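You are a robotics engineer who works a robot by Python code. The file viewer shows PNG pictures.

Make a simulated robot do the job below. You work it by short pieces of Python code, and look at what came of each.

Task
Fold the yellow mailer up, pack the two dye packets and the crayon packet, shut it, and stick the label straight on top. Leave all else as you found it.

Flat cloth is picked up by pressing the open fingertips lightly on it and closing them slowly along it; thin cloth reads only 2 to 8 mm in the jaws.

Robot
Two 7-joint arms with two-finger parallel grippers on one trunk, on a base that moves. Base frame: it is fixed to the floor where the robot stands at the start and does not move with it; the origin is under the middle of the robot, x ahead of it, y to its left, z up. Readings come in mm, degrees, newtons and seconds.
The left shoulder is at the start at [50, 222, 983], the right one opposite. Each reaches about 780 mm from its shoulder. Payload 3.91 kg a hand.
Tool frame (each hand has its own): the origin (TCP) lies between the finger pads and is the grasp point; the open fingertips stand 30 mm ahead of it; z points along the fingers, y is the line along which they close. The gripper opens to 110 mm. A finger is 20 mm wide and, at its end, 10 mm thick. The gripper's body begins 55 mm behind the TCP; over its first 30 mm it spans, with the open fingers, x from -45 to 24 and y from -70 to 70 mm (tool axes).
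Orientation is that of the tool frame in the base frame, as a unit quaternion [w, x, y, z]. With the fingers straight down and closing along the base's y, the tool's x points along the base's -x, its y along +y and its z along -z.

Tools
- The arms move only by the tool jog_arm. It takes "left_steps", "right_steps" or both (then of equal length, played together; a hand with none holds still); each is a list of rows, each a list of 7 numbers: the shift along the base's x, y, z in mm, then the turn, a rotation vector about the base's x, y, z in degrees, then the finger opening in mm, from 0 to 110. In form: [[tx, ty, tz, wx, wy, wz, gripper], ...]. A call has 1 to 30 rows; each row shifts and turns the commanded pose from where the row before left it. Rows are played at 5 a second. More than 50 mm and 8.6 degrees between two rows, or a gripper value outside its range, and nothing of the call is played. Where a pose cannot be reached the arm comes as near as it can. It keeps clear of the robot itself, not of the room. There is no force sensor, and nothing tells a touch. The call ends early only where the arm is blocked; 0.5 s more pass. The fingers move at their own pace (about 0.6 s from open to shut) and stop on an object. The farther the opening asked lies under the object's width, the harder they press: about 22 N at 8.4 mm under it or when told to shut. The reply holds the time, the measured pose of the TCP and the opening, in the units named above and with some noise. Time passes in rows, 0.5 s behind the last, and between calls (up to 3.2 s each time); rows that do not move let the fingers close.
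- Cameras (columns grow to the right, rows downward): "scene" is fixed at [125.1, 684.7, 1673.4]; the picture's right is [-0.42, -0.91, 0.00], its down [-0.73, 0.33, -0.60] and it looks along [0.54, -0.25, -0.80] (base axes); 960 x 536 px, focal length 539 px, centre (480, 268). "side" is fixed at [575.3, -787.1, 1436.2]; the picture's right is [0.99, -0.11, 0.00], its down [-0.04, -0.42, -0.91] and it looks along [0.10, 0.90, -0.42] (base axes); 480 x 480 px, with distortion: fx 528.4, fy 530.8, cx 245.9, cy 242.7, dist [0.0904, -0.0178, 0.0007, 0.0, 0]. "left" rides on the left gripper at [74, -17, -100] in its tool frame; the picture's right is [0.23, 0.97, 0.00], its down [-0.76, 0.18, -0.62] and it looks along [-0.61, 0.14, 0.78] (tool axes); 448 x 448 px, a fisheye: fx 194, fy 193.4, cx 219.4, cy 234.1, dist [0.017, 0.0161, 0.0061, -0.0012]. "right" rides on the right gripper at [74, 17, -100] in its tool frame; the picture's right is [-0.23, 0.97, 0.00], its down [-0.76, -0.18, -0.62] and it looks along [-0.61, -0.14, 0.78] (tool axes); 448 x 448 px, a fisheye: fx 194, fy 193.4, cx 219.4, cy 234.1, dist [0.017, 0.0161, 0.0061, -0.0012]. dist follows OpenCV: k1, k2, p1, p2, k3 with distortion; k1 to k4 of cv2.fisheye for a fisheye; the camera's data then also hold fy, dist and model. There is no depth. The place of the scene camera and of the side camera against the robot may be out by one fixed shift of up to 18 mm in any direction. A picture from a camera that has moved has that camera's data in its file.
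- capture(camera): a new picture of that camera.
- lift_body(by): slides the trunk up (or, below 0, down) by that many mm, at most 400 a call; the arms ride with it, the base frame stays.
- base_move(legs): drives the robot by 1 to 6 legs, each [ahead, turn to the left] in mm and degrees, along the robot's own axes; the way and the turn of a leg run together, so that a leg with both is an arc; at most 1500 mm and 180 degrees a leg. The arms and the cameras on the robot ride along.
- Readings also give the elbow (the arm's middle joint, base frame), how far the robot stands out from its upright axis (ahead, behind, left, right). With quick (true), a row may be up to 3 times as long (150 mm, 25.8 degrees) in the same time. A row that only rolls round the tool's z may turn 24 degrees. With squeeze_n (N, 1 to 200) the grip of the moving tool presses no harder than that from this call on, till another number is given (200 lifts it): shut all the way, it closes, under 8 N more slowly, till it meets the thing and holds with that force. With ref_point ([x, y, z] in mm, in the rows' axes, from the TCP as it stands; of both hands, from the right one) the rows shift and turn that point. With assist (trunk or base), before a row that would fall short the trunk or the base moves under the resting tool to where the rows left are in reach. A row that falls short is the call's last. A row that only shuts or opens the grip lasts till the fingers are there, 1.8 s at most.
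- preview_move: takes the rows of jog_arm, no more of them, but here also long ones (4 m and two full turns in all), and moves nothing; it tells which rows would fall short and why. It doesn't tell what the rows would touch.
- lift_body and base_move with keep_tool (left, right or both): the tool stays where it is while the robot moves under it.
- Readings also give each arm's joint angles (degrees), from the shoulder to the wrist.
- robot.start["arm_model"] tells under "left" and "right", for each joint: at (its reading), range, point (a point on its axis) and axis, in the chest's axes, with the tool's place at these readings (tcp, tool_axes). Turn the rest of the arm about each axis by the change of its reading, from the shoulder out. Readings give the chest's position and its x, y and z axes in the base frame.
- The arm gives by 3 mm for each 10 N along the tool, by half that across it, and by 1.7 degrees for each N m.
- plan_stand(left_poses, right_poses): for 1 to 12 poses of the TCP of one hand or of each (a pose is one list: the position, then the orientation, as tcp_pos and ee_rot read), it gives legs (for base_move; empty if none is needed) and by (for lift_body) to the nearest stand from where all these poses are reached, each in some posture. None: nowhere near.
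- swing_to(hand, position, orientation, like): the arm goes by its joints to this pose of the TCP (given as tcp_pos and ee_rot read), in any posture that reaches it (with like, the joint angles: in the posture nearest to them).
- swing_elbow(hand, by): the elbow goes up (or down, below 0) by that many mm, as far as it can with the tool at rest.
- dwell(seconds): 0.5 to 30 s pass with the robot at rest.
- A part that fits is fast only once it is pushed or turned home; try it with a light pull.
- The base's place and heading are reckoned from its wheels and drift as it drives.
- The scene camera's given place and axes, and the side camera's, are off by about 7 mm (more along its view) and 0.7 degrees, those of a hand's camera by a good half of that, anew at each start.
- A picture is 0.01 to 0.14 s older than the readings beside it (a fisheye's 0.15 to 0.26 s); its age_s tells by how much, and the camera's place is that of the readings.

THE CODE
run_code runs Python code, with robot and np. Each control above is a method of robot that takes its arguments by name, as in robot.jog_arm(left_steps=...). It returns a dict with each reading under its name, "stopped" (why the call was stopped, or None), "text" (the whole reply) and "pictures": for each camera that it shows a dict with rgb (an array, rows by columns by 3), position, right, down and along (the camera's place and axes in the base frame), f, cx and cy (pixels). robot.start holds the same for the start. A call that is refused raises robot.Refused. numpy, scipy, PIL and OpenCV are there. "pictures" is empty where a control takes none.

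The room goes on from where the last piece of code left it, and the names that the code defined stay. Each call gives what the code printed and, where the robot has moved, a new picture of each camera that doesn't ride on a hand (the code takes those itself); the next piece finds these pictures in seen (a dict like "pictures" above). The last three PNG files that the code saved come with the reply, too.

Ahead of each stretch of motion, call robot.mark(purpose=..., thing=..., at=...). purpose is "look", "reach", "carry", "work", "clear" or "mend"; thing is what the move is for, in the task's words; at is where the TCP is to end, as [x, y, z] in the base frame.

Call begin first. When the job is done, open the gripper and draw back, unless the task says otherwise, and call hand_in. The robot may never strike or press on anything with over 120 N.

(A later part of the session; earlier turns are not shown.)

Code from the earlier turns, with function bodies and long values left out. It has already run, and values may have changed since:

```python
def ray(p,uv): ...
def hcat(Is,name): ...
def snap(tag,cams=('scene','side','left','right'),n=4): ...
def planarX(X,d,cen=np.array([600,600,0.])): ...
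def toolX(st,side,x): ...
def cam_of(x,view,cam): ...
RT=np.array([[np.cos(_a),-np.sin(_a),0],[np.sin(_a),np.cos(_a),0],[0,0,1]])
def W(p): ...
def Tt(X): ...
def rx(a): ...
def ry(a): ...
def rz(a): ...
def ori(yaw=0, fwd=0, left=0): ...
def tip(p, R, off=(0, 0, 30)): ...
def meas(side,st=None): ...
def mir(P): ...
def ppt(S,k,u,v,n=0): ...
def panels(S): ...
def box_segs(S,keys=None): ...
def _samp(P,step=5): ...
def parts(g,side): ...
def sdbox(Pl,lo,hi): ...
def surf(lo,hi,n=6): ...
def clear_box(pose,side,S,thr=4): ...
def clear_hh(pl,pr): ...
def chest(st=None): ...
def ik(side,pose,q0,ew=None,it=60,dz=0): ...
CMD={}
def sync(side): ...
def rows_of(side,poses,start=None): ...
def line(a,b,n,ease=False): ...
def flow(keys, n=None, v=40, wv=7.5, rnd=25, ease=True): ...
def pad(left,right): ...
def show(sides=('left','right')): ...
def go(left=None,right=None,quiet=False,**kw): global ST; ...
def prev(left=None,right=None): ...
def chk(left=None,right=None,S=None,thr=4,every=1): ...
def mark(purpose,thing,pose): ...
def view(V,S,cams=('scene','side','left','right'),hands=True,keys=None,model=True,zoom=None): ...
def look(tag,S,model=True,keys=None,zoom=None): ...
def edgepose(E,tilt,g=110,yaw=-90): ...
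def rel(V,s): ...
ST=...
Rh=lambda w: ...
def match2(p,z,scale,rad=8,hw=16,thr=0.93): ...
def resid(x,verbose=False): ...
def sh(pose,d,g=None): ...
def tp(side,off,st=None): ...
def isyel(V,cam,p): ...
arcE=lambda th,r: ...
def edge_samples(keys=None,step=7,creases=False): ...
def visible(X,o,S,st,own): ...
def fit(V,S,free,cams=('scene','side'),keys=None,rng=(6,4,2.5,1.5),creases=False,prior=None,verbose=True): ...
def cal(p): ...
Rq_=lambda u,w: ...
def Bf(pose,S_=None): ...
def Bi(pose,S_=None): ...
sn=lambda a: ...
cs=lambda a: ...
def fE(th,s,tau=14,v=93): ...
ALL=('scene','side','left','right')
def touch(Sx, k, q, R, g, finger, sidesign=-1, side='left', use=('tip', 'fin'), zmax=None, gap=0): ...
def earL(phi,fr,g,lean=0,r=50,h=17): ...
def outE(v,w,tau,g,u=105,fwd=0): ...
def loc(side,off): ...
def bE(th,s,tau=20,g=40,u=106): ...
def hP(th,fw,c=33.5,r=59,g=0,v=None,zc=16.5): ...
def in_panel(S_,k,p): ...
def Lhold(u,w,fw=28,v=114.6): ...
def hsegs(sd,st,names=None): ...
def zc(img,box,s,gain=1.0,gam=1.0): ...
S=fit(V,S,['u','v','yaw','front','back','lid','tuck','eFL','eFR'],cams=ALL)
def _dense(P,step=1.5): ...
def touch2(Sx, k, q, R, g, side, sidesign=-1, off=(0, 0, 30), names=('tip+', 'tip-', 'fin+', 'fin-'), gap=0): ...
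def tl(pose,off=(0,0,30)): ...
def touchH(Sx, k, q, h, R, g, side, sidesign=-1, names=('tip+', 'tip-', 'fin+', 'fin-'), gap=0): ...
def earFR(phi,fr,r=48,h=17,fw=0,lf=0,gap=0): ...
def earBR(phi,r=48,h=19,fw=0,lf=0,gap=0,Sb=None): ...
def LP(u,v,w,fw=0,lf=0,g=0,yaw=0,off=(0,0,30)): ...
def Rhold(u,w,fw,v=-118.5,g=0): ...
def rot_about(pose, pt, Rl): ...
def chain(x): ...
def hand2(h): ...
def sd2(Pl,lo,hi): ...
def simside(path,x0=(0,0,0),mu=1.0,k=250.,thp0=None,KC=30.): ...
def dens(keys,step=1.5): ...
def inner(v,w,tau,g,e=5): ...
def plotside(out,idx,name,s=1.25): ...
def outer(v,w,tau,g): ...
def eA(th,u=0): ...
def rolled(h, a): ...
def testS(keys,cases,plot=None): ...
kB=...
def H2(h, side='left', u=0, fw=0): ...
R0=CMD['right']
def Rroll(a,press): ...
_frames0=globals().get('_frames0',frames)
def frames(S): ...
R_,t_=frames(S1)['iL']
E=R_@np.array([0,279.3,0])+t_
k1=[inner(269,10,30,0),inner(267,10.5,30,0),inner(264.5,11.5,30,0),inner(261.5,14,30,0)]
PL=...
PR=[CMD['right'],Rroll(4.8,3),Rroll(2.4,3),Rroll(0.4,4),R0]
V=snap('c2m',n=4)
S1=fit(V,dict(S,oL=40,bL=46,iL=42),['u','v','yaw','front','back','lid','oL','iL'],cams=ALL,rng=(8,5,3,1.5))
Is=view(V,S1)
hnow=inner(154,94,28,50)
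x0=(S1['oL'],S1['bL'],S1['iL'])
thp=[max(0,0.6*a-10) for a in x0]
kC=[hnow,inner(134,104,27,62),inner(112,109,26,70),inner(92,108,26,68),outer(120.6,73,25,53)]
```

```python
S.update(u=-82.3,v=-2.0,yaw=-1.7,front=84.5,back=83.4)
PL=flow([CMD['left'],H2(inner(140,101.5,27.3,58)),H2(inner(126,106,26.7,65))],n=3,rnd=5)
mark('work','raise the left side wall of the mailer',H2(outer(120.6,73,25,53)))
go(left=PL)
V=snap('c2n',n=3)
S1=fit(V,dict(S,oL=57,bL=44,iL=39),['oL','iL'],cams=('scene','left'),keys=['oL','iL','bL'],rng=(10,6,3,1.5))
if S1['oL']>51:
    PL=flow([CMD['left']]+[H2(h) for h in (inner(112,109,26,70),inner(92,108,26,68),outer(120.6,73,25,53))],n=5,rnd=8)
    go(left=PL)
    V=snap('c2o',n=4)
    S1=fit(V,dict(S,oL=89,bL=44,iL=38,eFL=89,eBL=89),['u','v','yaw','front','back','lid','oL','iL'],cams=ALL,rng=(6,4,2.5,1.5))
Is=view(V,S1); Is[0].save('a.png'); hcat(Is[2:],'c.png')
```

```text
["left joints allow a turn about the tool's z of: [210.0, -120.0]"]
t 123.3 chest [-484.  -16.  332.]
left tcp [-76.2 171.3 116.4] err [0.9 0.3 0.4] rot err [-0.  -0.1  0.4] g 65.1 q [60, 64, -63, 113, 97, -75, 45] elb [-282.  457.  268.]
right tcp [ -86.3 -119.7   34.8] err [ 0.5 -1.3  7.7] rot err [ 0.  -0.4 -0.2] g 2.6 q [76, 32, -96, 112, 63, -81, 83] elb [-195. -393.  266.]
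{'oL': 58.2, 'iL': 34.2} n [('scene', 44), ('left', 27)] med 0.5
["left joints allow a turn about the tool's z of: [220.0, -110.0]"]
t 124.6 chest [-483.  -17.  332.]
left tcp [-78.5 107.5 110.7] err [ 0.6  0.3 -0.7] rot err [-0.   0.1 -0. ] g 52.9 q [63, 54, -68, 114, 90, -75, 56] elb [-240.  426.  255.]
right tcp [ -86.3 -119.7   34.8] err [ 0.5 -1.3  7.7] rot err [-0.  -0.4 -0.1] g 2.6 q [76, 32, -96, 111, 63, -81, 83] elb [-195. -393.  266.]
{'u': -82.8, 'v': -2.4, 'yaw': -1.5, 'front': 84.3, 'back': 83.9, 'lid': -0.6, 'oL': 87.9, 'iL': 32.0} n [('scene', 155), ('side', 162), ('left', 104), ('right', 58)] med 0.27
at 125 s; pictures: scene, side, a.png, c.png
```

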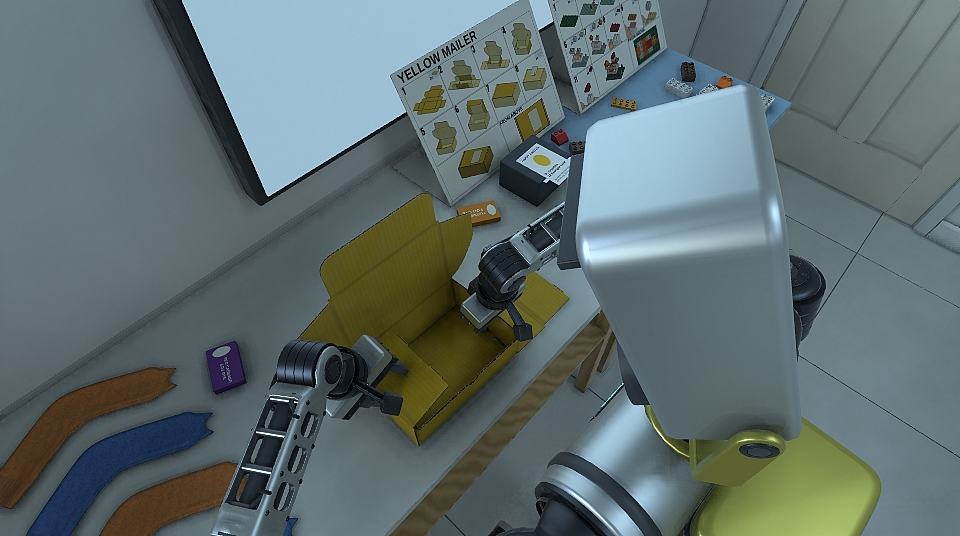

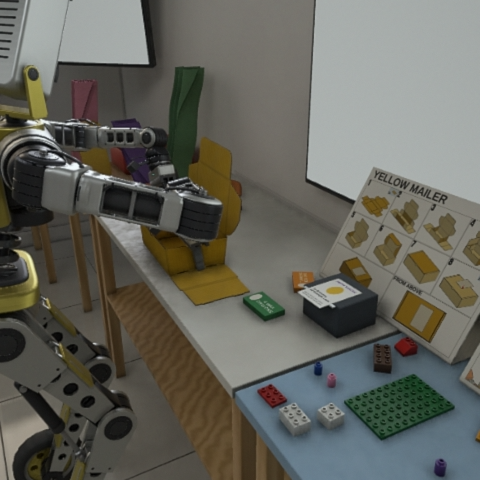

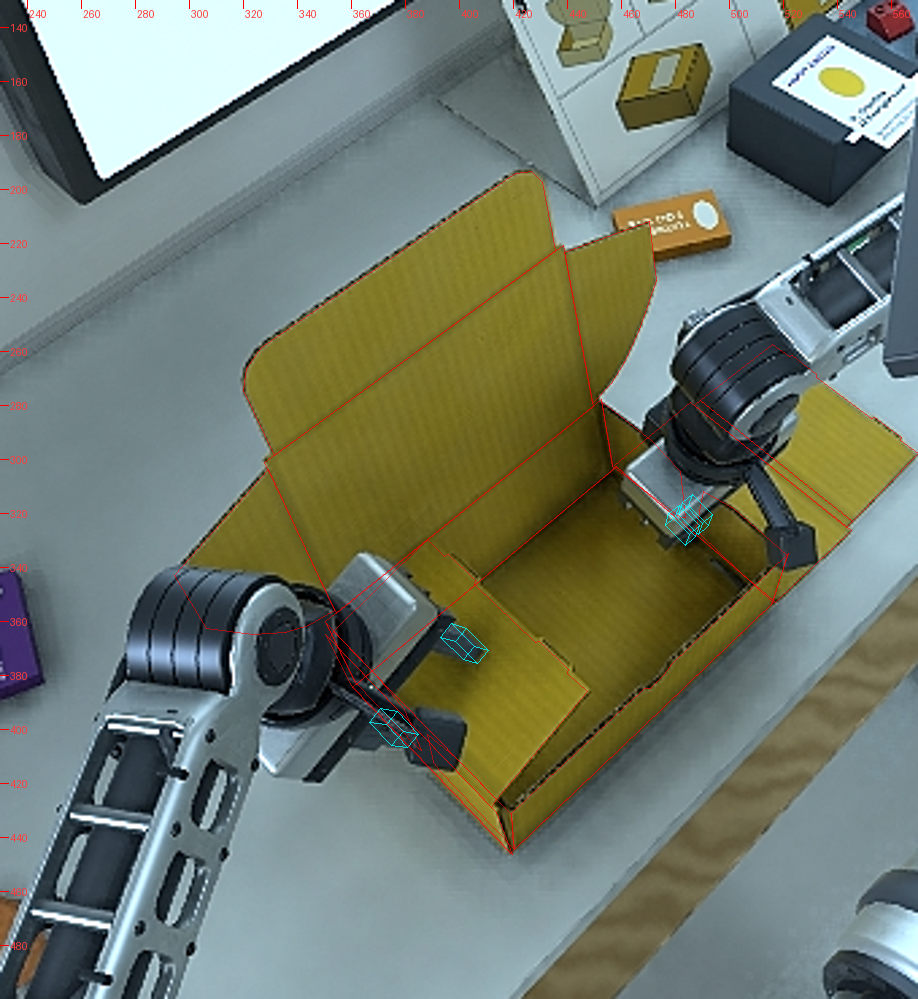

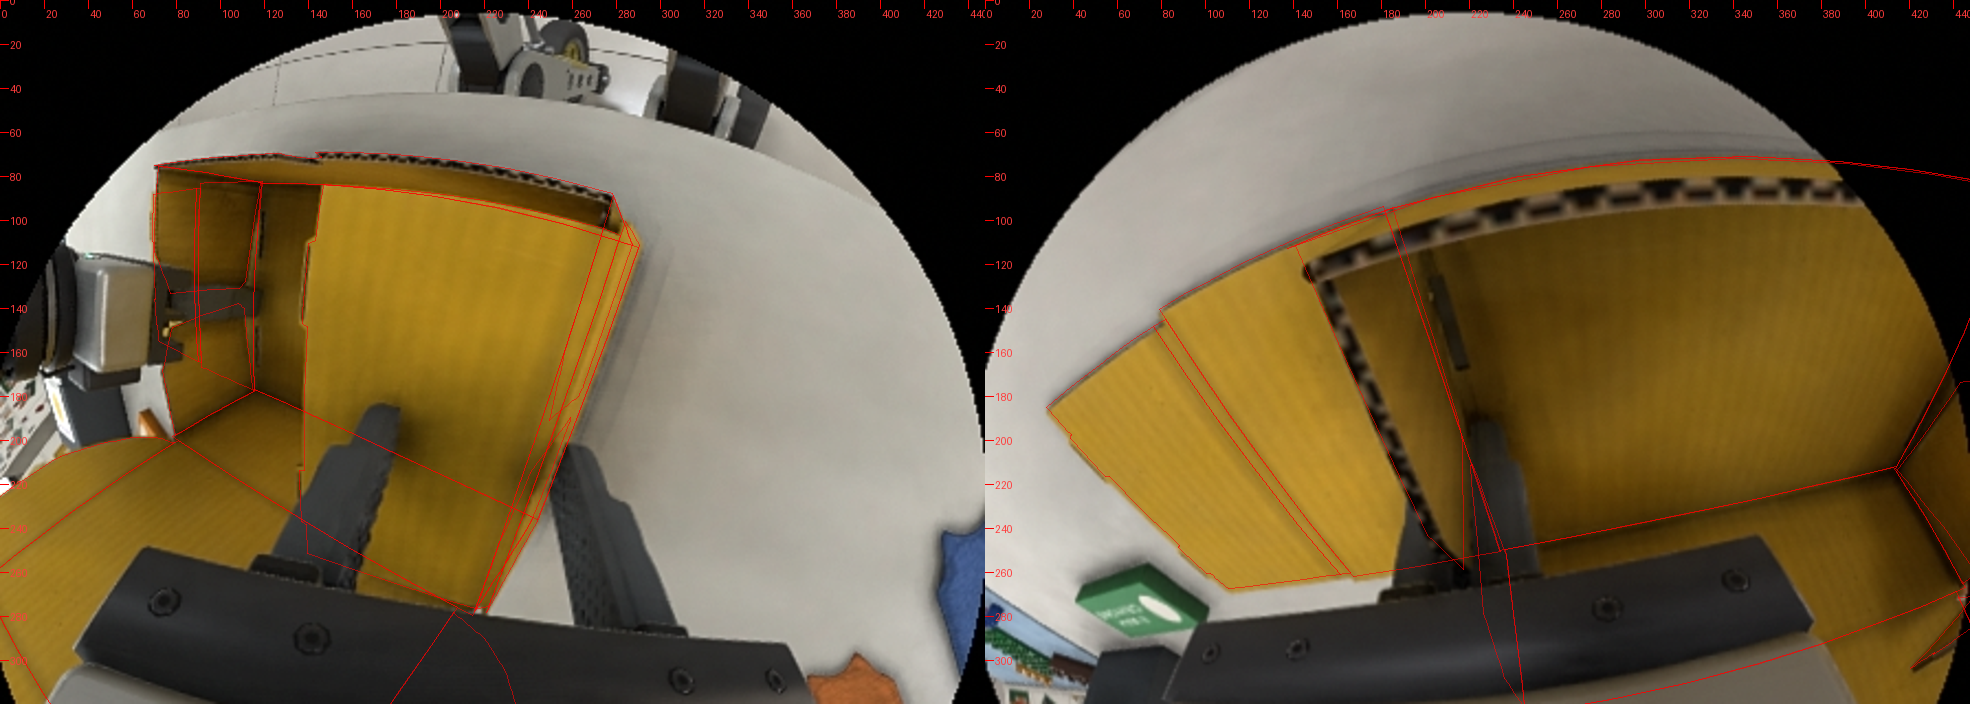

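```python
S.update(u=-82.7,v=-2.2,yaw=-1.6,front=84.5,back=83.7,oL=89,eFL=89,eBL=89)
kD=[outer(120.2,58,23,53),outer(120.0,37,18,56),outer(120.0,26,13,52),outer(120.0,17,8,42),outer(120.0,15,3,28)]
PL=flow([CMD['left']]+[H2(h) for h in kD],n=8,rnd=4,wv=4)
for p in PL: print(tl(p,(0,p[2]/2,30)),tl(p,(0,-p[2]/2,30)),round(p[2],1))
mark('work','fold the left inner wall down over the ears',PL[-1])
go(left=PL)
V=snap('c2p',n=4)
S1=fit(V,dict(S,oL=89,bL=85,iL=78),['u','v','yaw','front','back','lid','oL','bL','iL'],cams=ALL,rng=(5,3,2,1.5))
Is=view(V,S1); Is[0].save('a.png'); hcat(Is[2:],'c.png')
hcat([zc(V['left']['rgb'],(130,70,330,310),4,1.4,0.8),zc(V['right']['rgb'],(380,100,448,340),4,1.6,0.7)],'b.png')
```

```text
[  0.  120.2  58.6] [ 0.  71.4 79.4] 53.1
[ -0.  120.1  44.4] [-0.  68.4 63. ] 54.9
[ -0.  120.   33.6] [-0.  67.5 49.2] 54.8
[  0.  120.   26.3] [ 0.  69.3 38.2] 52.0
[  0.  120.   20.4] [ 0.  75.  28.3] 45.7
[ -0.  120.   16.5] [-0.  82.2 20.9] 38.1
[  0.  120.   15.5] [ 0.  88.9 17.8] 31.2
[ -0. 120.  15.] [-0.  92.  16.5] 28.0
["left joints allow a turn about the tool's z of: [240.0, -120.0]"]
t 126.5 chest [-483.  -17.  332.]
left tcp [-81.2 104.3  46.6] err [-1.5 -1.1  0.9] rot err [ 0.1 -0.6 -0.2] g 29.0 q [65, 42, -79, 110, 72, -88, 68] elb [-201.  377.  237.]
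right tcp [ -86.2 -119.7   34.6] err [ 0.6 -1.4  7.5] rot err [-0.  -0.4  0.1] g 2.6 q [76, 32, -96, 111, 64, -81, 83] elb [-195. -393.  266.]
{'u': -81.0, 'v': -2.6, 'yaw': -1.7, 'front': 83.2, 'back': 84.8, 'lid': -1.2, 'oL': 89.4, 'bL': 42.5, 'iL': 118.5} n [('scene', 157), ('side', 165), ('left', 20), ('right', 65)] med 0.27
at 127 s; pictures: scene, side, a.png, c.png, b.png
```

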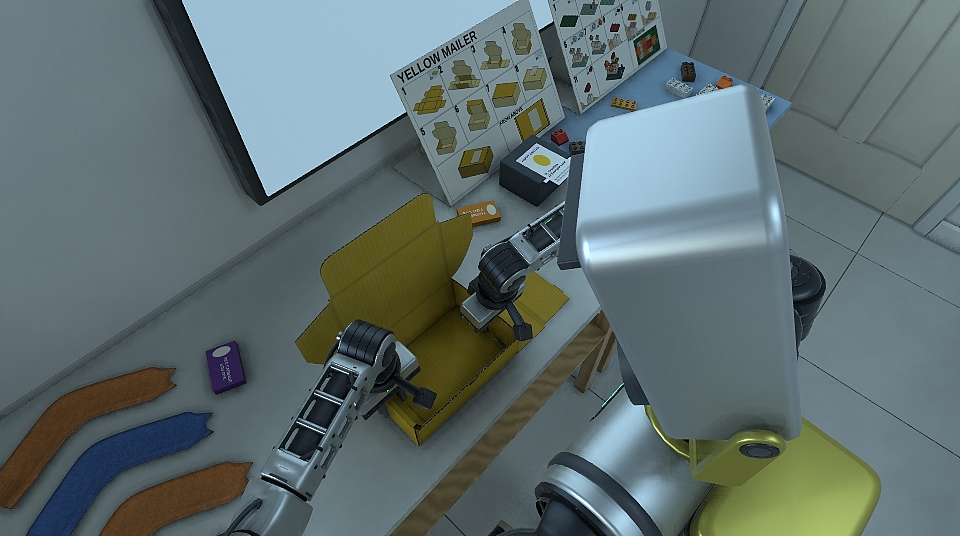

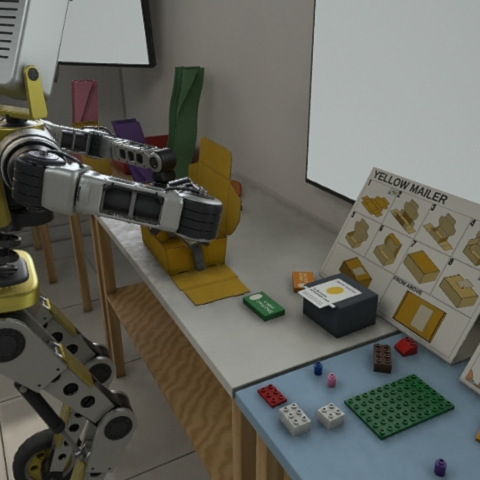

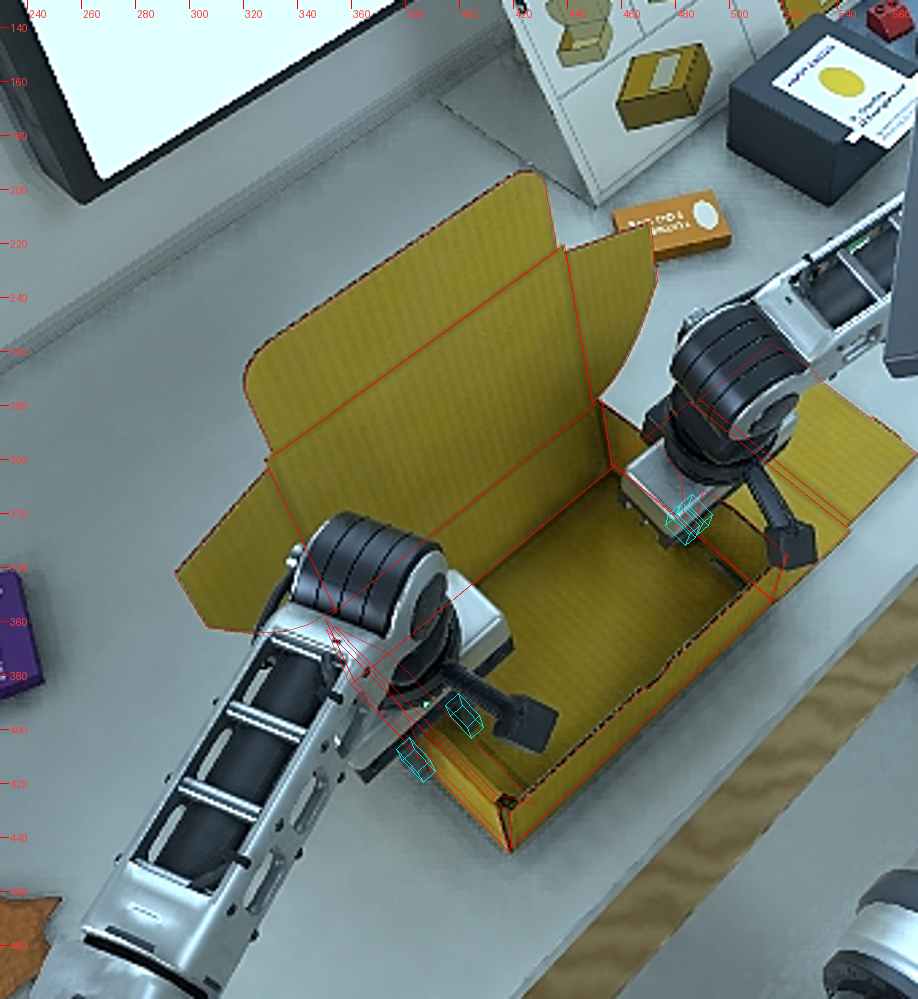

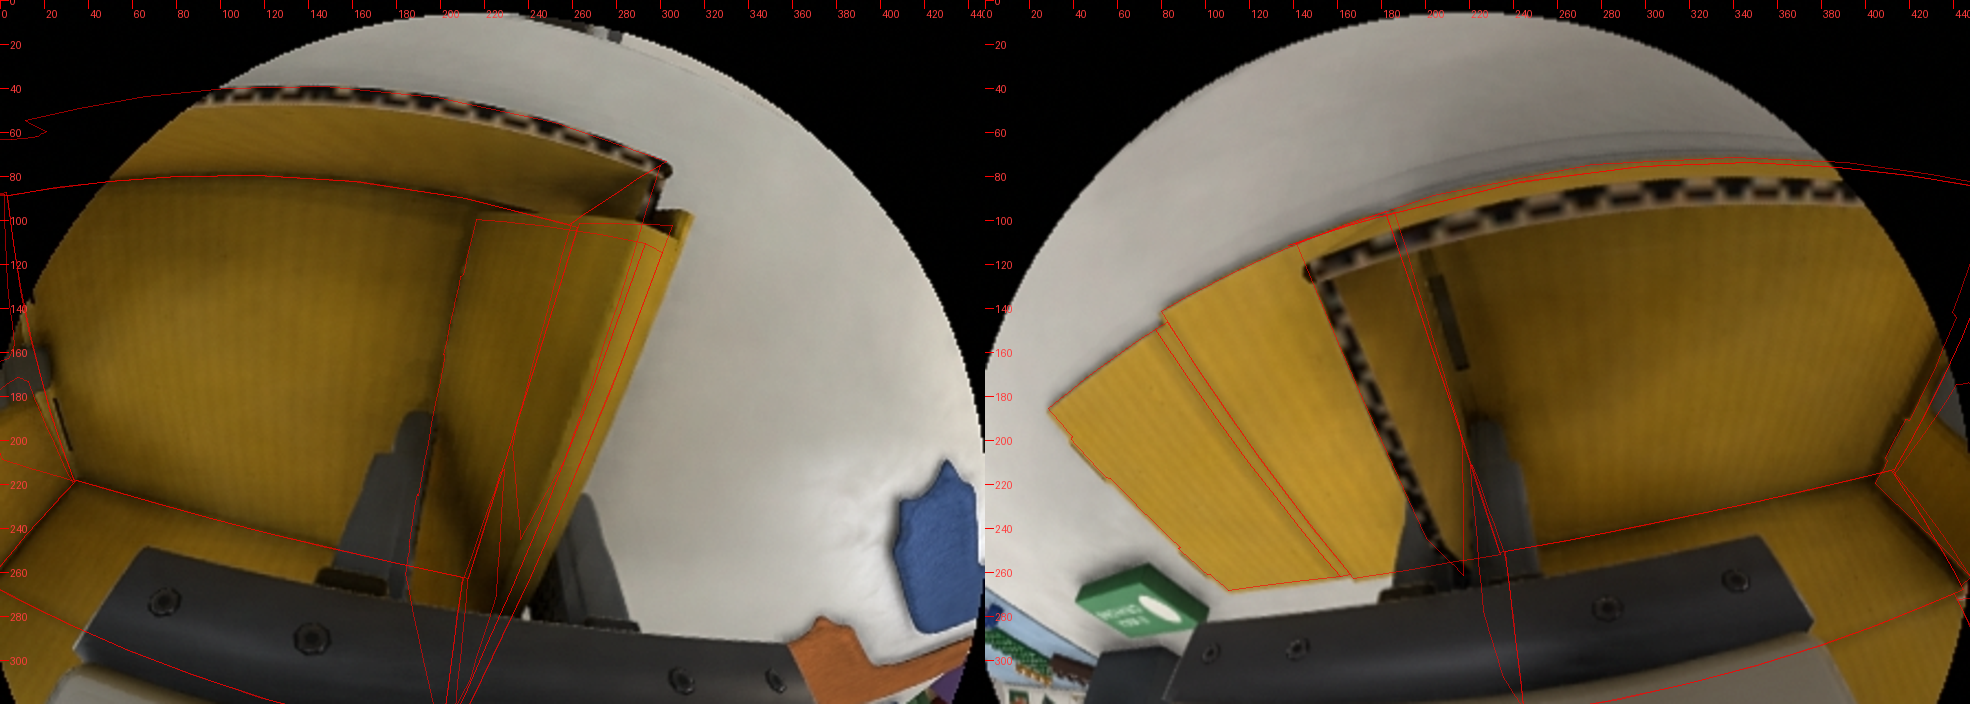

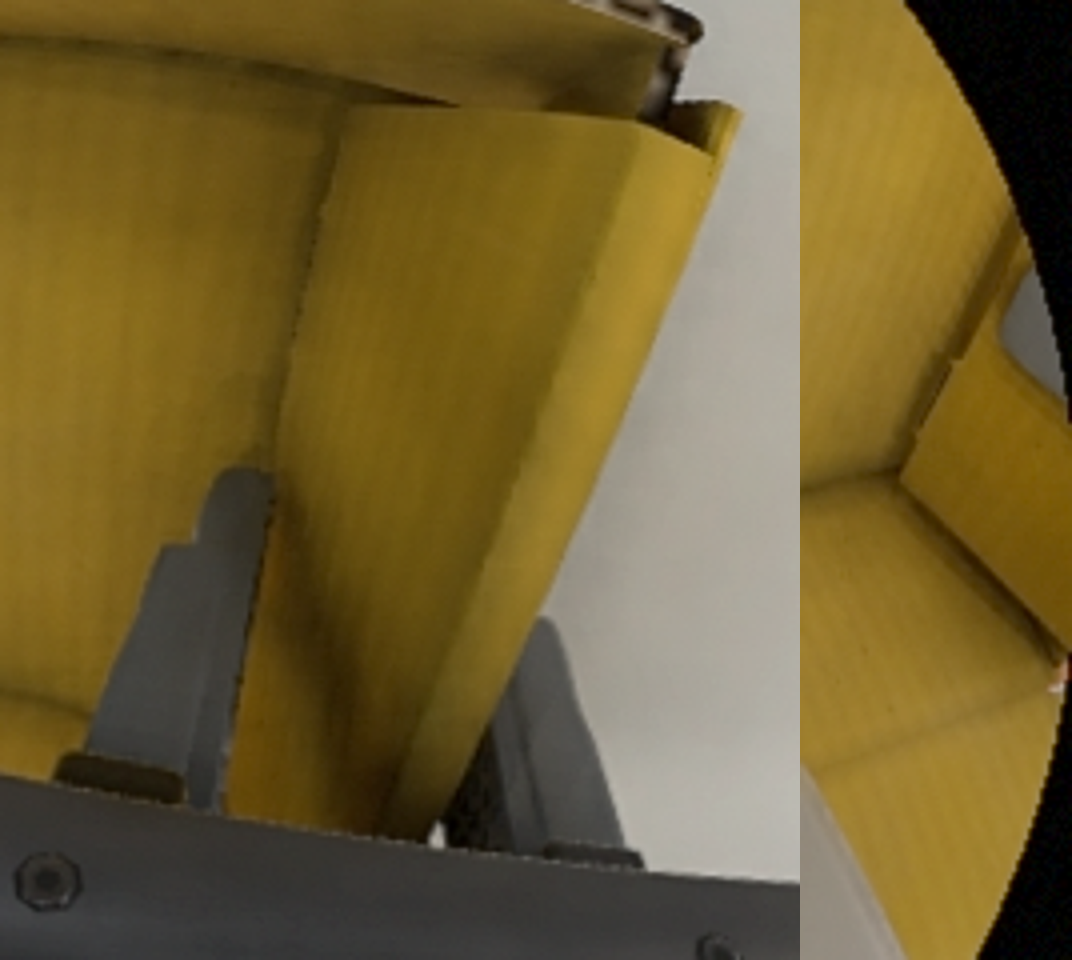

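```python
PL=[H2(outer(120.0,15.5,1.5,21)),H2(outer(120.0,16,0.5,14)),H2(outer(120.0,16,0,9.5))]
pin=LP(0,115.3,15.5,0,0,0)
PL+=[pin,pin]
mark('work','press the left inner wall out against the ears',pin)
go(left=PL,squeeze_n=200)
V=snap('c2q',n=6)
print(loc('left',(0,0,30)))
hcat([zc(V['left']['rgb'],(130,70,330,310),4,1.4,0.8),zc(V['right']['rgb'],(380,100,448,340),4,1.6,0.7)],'b.png')
zc(V['scene']['rgb'],(370,380,470,460),9,1.5,0.85).save('a.png')
```

```text
["left joints allow a turn about the tool's z of: [240.0, -120.0]"]
t 128.0 chest [-483.  -17.  332.]
left tcp [-78.7 112.5  46.3] err [ 0.8 -0.6  0.8] rot err [-0.2 -0.2 -0.2] g 8.9 q [66, 42, -80, 110, 71, -90, 68] elb [-197.  378.  243.]
right tcp [ -86.  -119.5   34.5] err [ 0.8 -1.1  7.4] rot err [-0.  -0.4 -0. ] g 2.6 q [76, 32, -96, 111, 64, -81, 83] elb [-195. -393.  266.]
[  0.9 114.6  16.3]
at 128 s; pictures: scene, side, b.png, a.png
```

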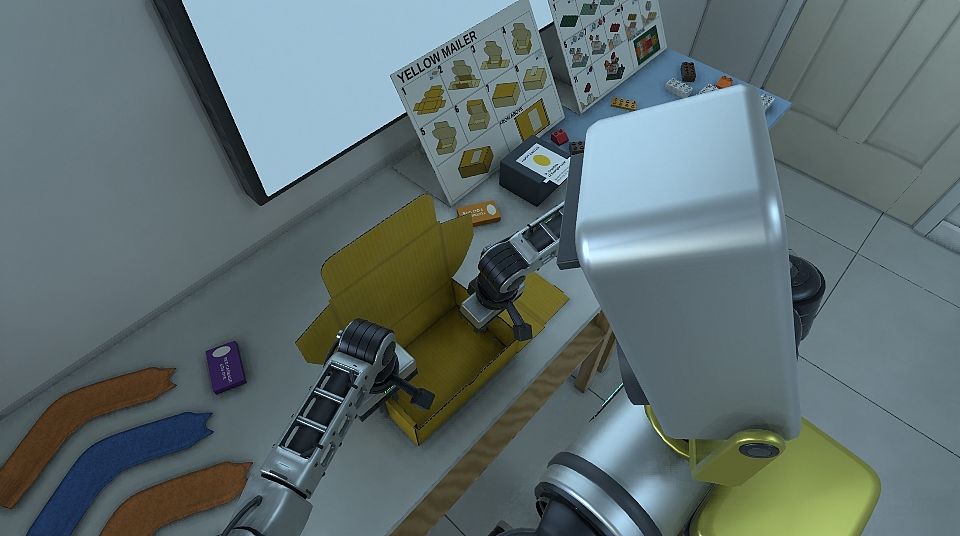

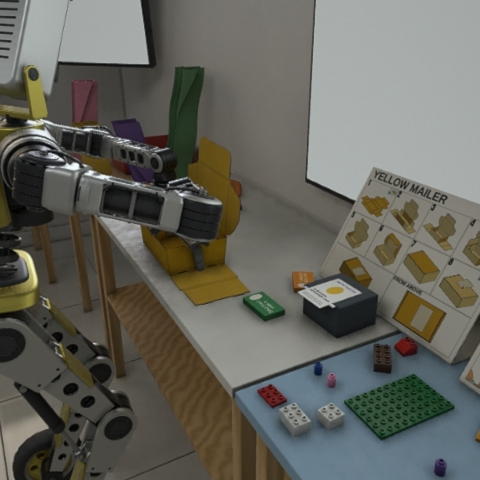

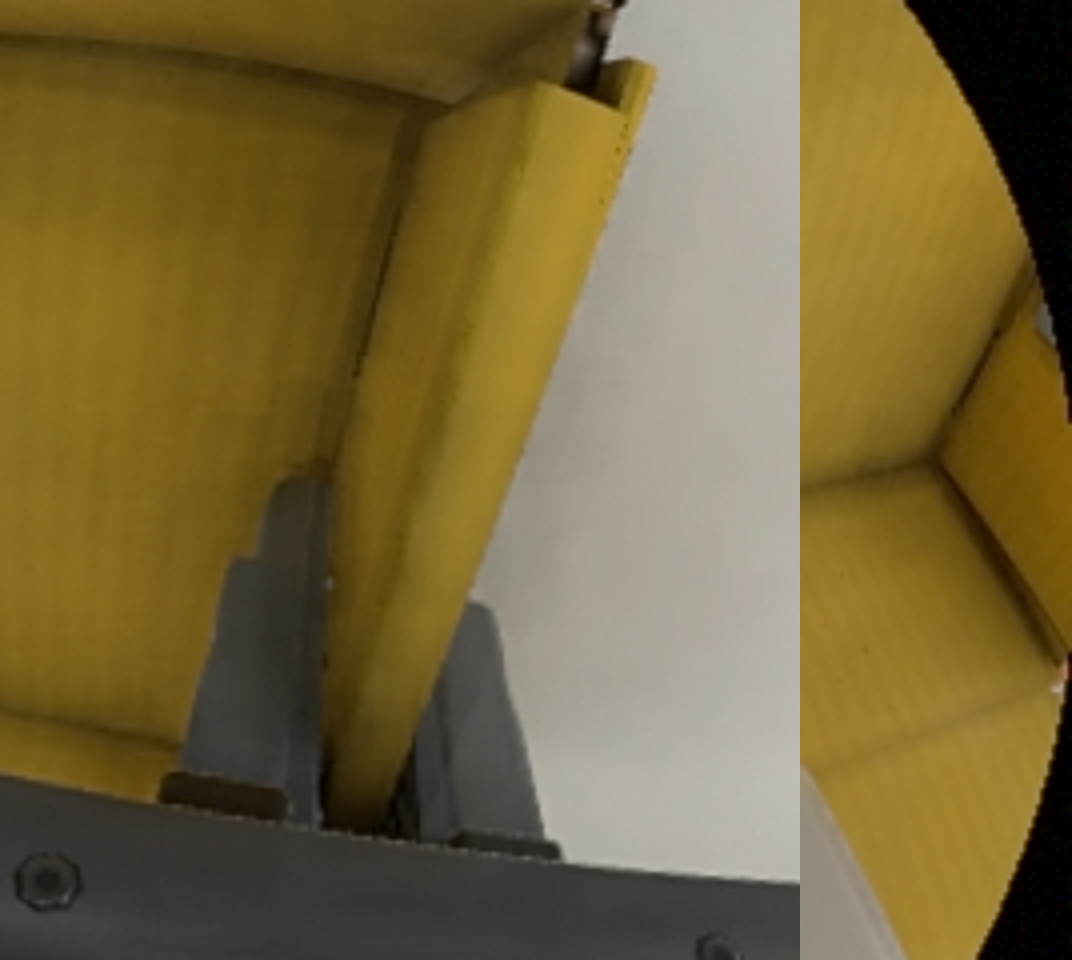

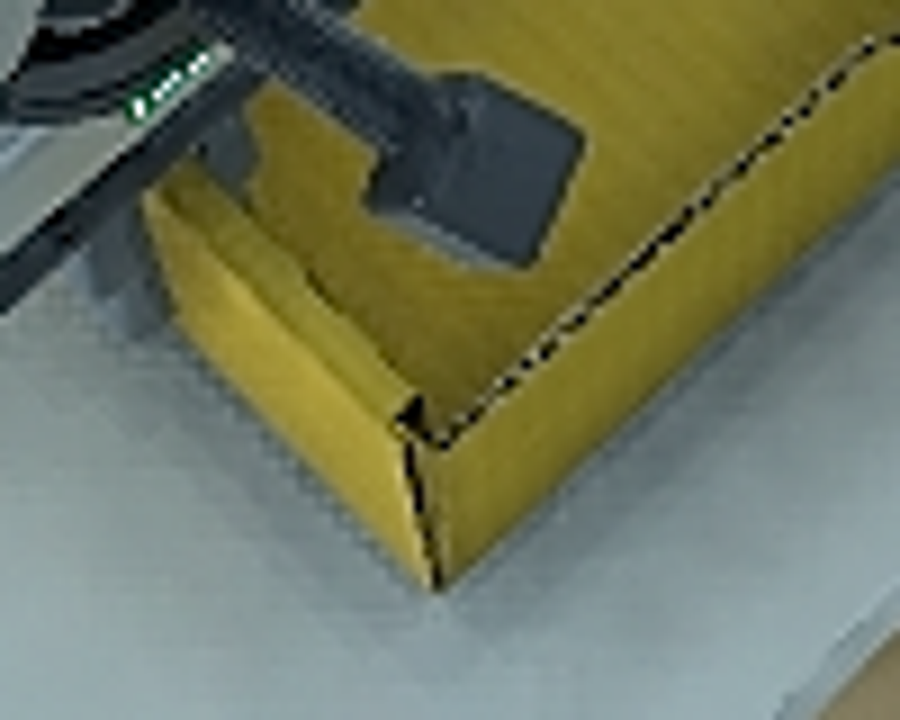

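```python
print([l for l in ST['text'].split('\n') if not l.startswith(('left_','right_'))])
def Lw(u,w,fw,g,v=115.0): return LP(u,v,w,fw,0,g,off=(10,0,30))
a=Lw(12,14,24,18)
PL=flow([(CMD['left'][0],CMD['left'][1],18),a],n=4)
mark('work','press the top of the left side wall down',Lw(12,4,24,0))
go(left=PL)
V=snap('c2r',n=6)
hcat([zc(V['left']['rgb'],(130,70,330,310),4,1.4,0.8),zc(V['right']['rgb'],(380,100,448,340),4,1.6,0.7)],'b.png')
zc(V['scene']['rgb'],(350,360,450,460),9,1.5,0.85).save('a.png')
```

```text
['t: 128.0', "left joints allow a turn about the tool's z of: [240.0, -120.0]", 'trunk travel left (down, up): [-375.0, 108.0]', 'robot x, y, heading: [162.0, 396.7, 20.1]', 'stands out: [442.0, 293.0, 467.0, 422.0]', 'chest position: [162.2, 394.6, 1132.5]', 'chest axes: [[0.9385, 0.3453, 0.0012], [-0.3453, 0.9385, 0.0001], [-0.001, -0.0005, 1.0]]']
["left joints allow a turn about the tool's z of: [280.0, -160.0]"]
t 129.2 chest [-484.  -17.  332.]
left tcp [-70.4 111.4  45.4] err [ 0.2 -1.1 -0.1] rot err [-0.1 -0.3 -0. ] g 18.2 q [64, 46, -86, 124, 43, -83, 80] elb [-218.  398.  236.]
right tcp [ -86.  -119.4   34.6] err [ 0.7 -1.   7.5] rot err [-0.  -0.4 -0. ] g 2.6 q [76, 32, -96, 111, 64, -81, 83] elb [-192. -393.  265.]
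at 129 s; pictures: scene, side, b.png, a.png
```

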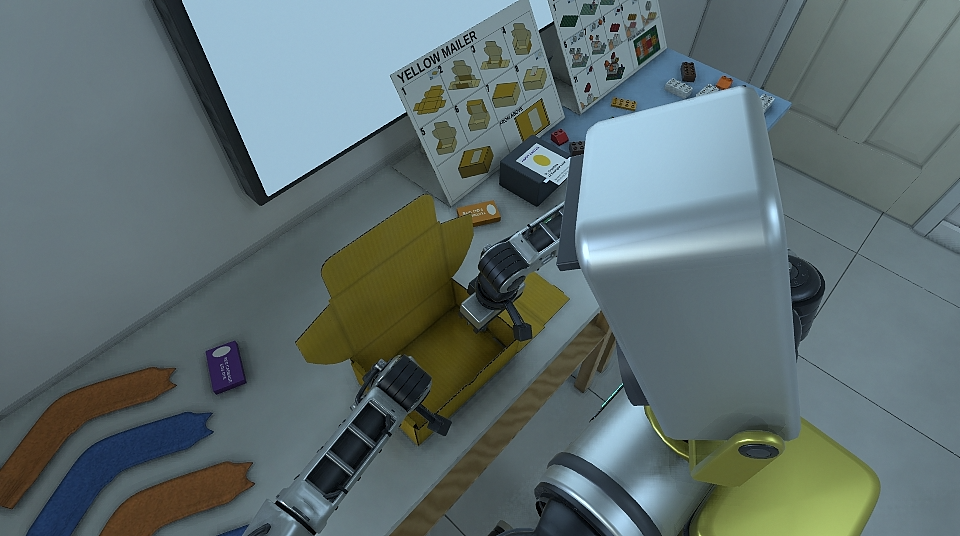

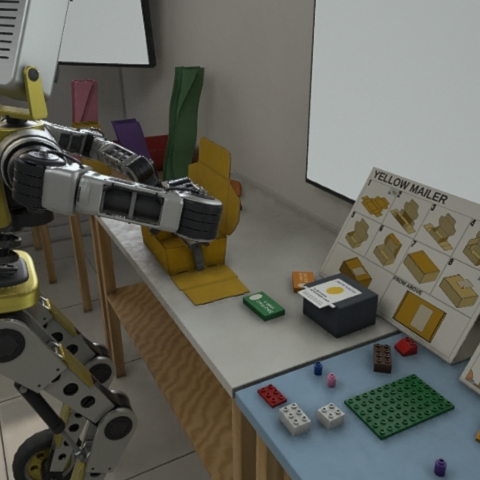

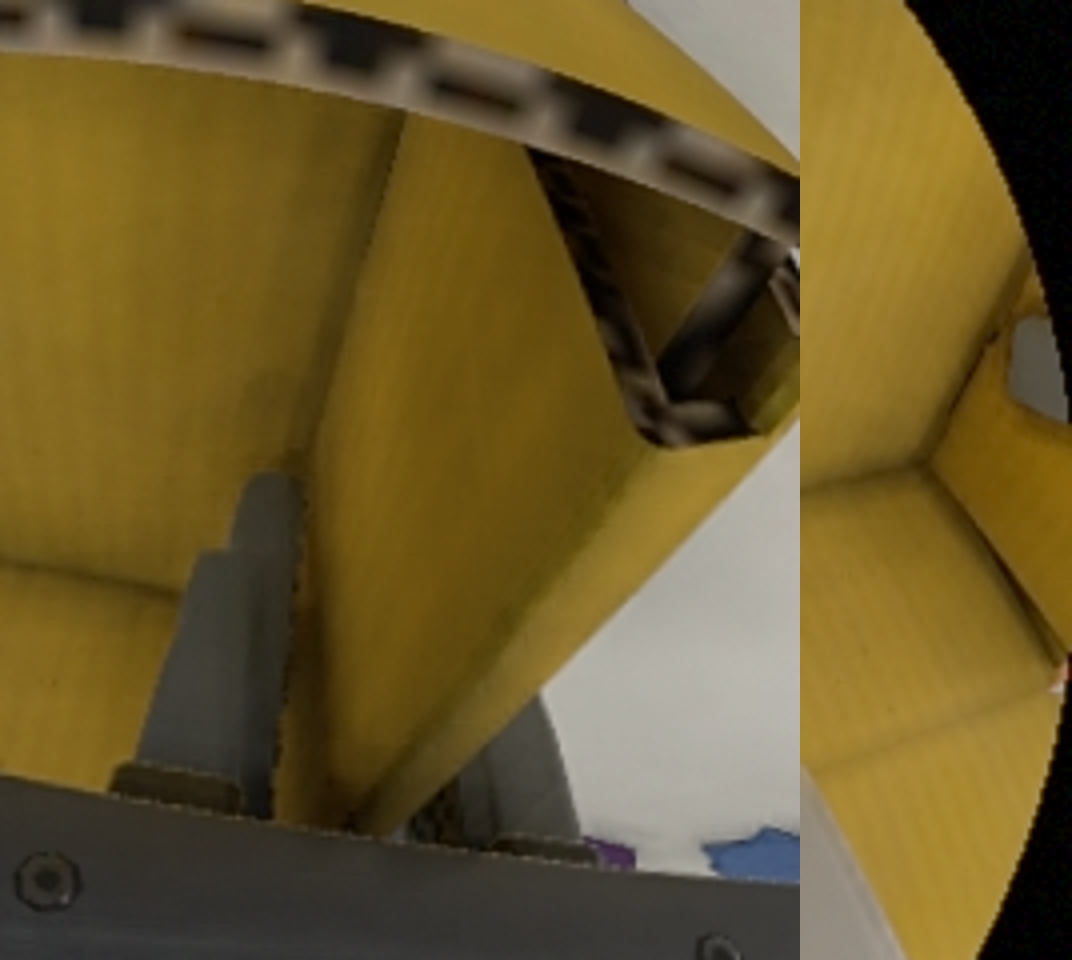

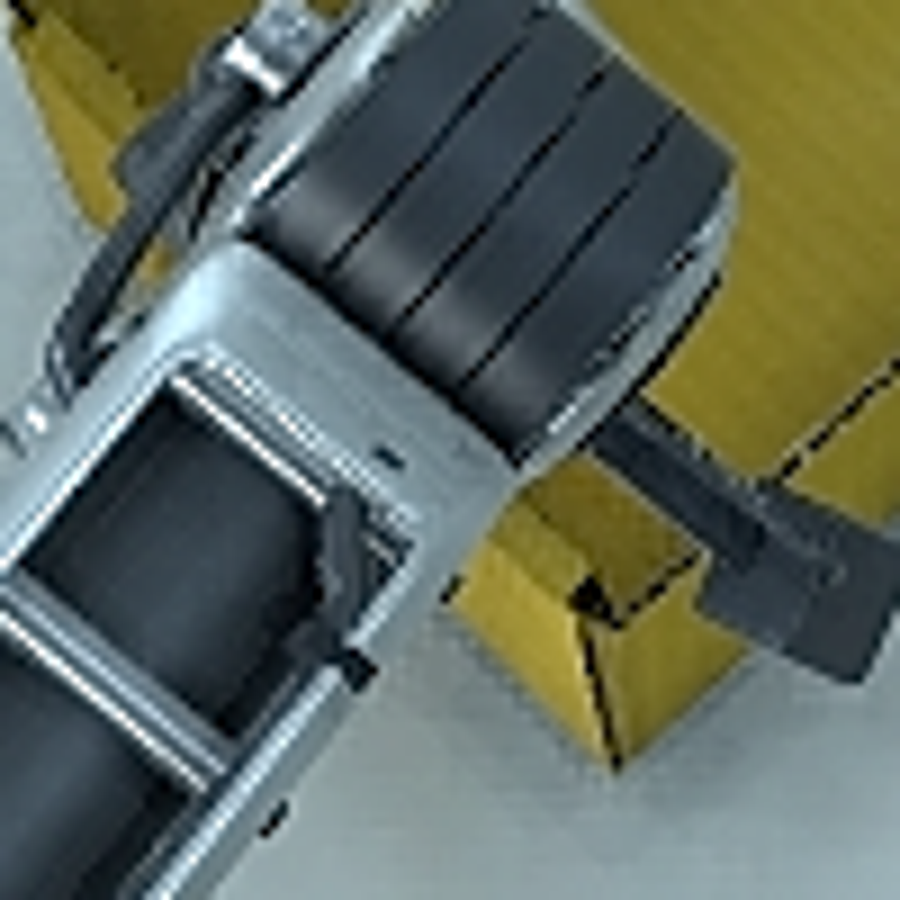

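```python
a=Lw(12,14,24,0,115.3)
go(left=[a],squeeze_n=200,quiet=True); print('g',ST['left_gripper_width'])
b=Lw(12,-1,24,0,115.3)
go(left=line(a,b,4),squeeze_n=11)
print(loc('left',(10,0,30)),loc('left',(24,0,-55)))
print([l for l in ST['text'].split('\n') if not l.startswith(('left_','right_'))])
V=snap('c2s',n=6)
hcat([zc(V['left']['rgb'],(130,70,390,310),4,1.4,0.8),zc(V['right']['rgb'],(380,100,448,340),4,1.6,0.7)],'b.png')
```

```text
g 9.0
["left joints allow a turn about the tool's z of: [290.0, -160.0]"]
t 130.8 chest [-486.  -17.  332.]
left tcp [-70.9 114.1  43.1] err [-0.3  1.3 12.6] rot err [-0.  -1.  -0.3] g 9.3 q [63, 46, -86, 124, 41, -83, 80] elb [-217.  394.  232.]
right tcp [ -85.9 -119.3   34.6] err [ 0.8 -1.   7.5] rot err [-0.  -0.4 -0. ] g 2.6 q [76, 32, -96, 111, 64, -81, 82] elb [-194. -391.  262.]
[ 12.2 116.5  11.7] [-36.4 116.8  82.8]
['t: 130.8', "left joints allow a turn about the tool's z of: [290.0, -160.0]", 'trunk travel left (down, up): [-375.0, 108.0]', 'robot x, y, heading: [162.0, 396.7, 20.1]', 'stands out: [434.0, 293.0, 483.0, 422.0]', 'chest position: [159.7, 392.8, 1132.3]', 'chest axes: [[0.9384, 0.3455, 0.0029], [-0.3455, 0.9384, 0.0003], [-0.0027, -0.0013, 1.0]]']
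at 131 s; pictures: scene, side, b.png
```

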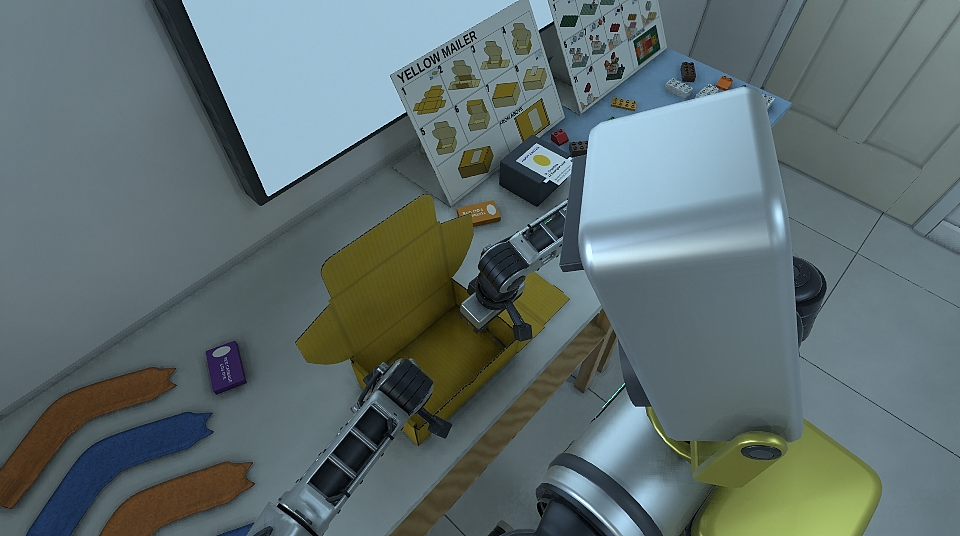

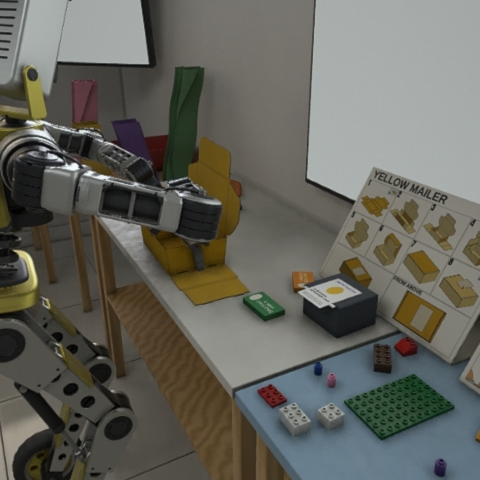

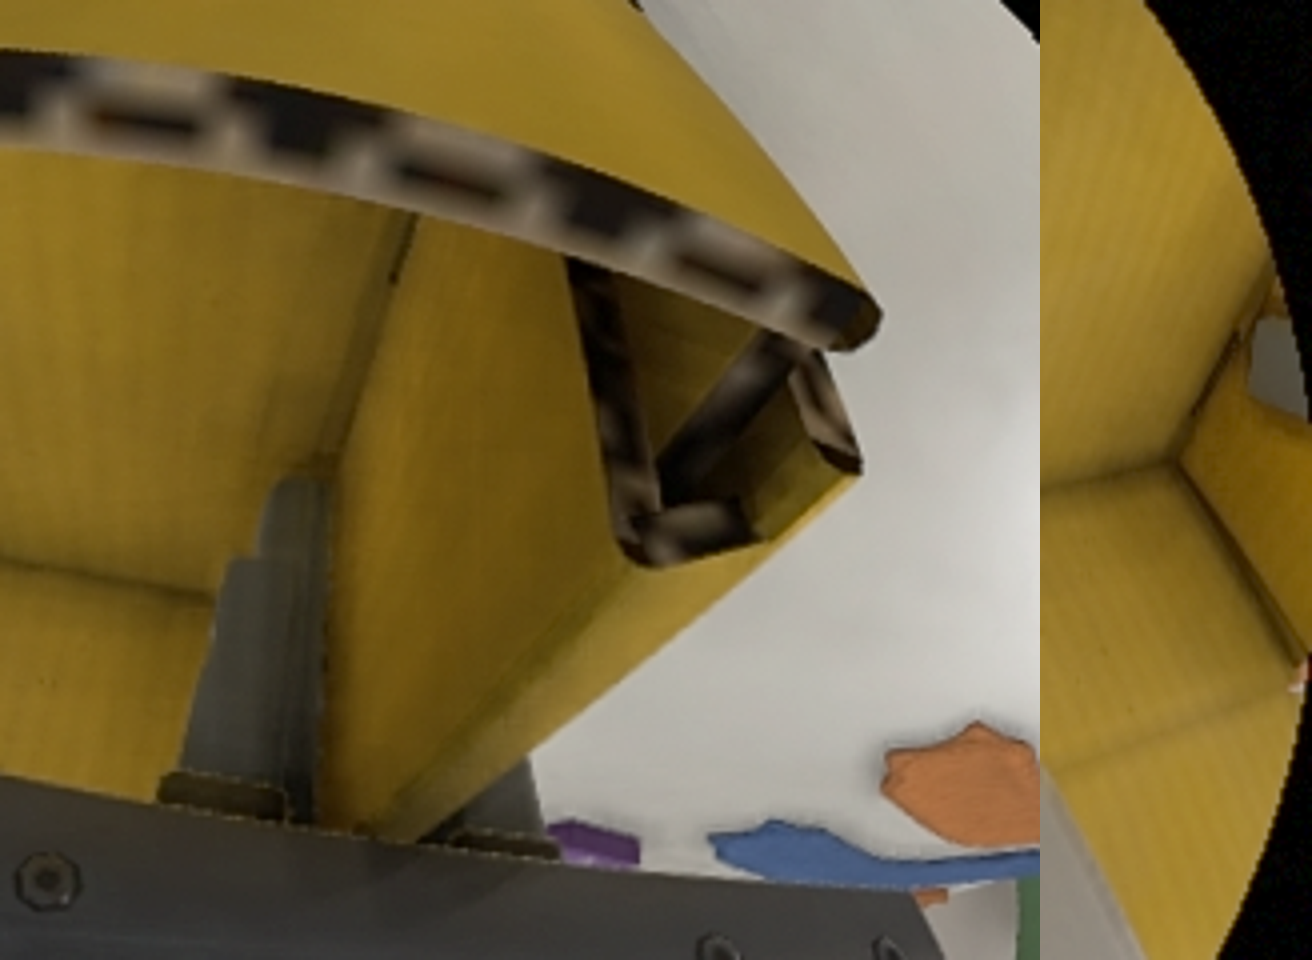

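```python
def back_u(cam,px,u0,V=None):
    p=cal((V or globals()['V'])[cam]); o=Bi((Tt(p['position']),np.eye(3),0))[0]
    r=ray(p,px); d=r[1] if isinstance(r,tuple) else r
    d=rz(S['yaw']).T@RT.T@np.array(d).ravel(); return (o+d*(u0-o[0])/d[0]).round(1)
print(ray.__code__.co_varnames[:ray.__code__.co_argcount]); p=cal(V['left']); print(ray(p,(200,200)))
z=lambda x,y:(130+x/4,70+y/4)
for nm,q,u0 in (('inner wall box side low',(565,258),-72.5),('inner wall box side top',(618,540),-73.5),('inner wall channel side low',(612,275),-72.5),('inner wall channel top',(660,505),-73.5),('bridge top in',(650,567),-73.5),('bridge top out',(765,540),-73.5),('bridge under out',(738,497),-73.5),('outer top out',(862,473),-77.5),('outer top in',(825,455),-77.5),('outer low in',(790,372),-77.5),('outer low out',(818,352),-77.5),('front top end',(850,350),-82.5)):
    print(nm,back_u('left',z(*q),u0))
zc(V['left']['rgb'],(260,120,360,230),10,1.8,0.65).save('a.png')
```

```text
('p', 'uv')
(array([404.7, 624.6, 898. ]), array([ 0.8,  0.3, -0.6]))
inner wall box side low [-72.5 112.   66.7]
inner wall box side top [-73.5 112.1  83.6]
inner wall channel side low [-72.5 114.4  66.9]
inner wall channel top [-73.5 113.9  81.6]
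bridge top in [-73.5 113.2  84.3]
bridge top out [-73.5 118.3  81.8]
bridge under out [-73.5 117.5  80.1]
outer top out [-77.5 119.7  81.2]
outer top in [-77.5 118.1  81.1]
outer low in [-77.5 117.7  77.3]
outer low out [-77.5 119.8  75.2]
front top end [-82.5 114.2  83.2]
at 131 s; pictures: a.png
```

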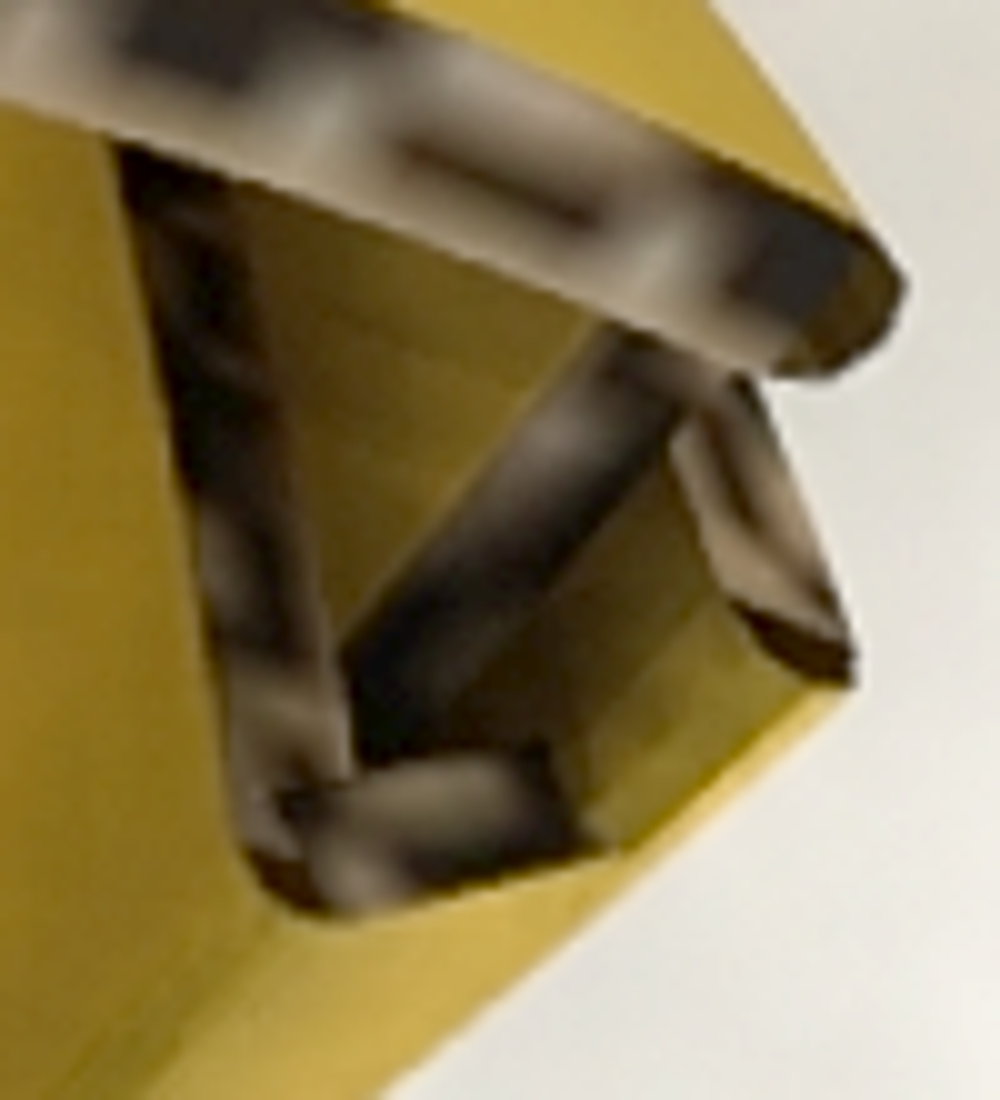

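```python
r0=CMD['right']; r1=sh(r0,(0,0,7.2)); r2=sh(r0,(0,0,11.4),9)
mark('mend','pull the front and back walls more upright by the right ears',r0)
go(right=[r1,(r1[0],r1[1],9),r2,(r2[0],r2[1],0)],squeeze_n=200,quiet=True)
print('regrip',loc('right',(10,0,30)),ST['right_gripper_width'])
l0=CMD['left']; l1=Lw(12,13.5,24,0,115.0); l2=(l1[0],l1[1],13)
r3=sh(r0,(0,0,-3.5),0)
go(left=[sh(l0,(0,0,7)),l1,l2],right=[CMD['right']]*3+line(CMD['right'],r3,3),squeeze_n=200)
print(loc('right',(10,0,30)))
V=snap('c2t',n=6)
S1=fit(V,dict(S,front=87,back=87,oL=89,bL=85,iL=92),['u','v','yaw','front','back','lid'],cams=ALL,rng=(5,3,2,1.5))
hcat([zc(V['left']['rgb'],(130,70,390,310),4,1.4,0.8),zc(V['right']['rgb'],(380,100,448,340),4,1.6,0.7)],'b.png')
```

```text
regrip [  -6.3 -116.9    5.5] 2.6
["left joints allow a turn about the tool's z of: [280.0, -160.0]", "right joints allow a turn about the tool's z of: [130.0, -270.0]"]
t 134.4 chest [-484.  -17.  335.]
left tcp [-70.7 111.7  44.7] err [-0.1 -0.8 -0.3] rot err [ 0.2 -0.2 -0.1] g 13.0 q [63, 46, -85, 124, 42, -84, 80] elb [-217.  395.  236.]
right tcp [ -84.8 -118.4   33.5] err [1.9 0.  9.9] rot err [ 0.1 -0.  -0.2] g 2.7 q [76, 32, -96, 111, 64, -80, 83] elb [-195. -392.  270.]
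[  -3.5 -116.     2.2]
{'u': -79.7, 'v': -0.6, 'yaw': -1.4, 'front': 84.2, 'back': 84.8, 'lid': -0.2} n [('scene', 160), ('side', 169), ('left', 16), ('right', 63)] med 0.27
at 134 s; pictures: scene, side, b.png
```

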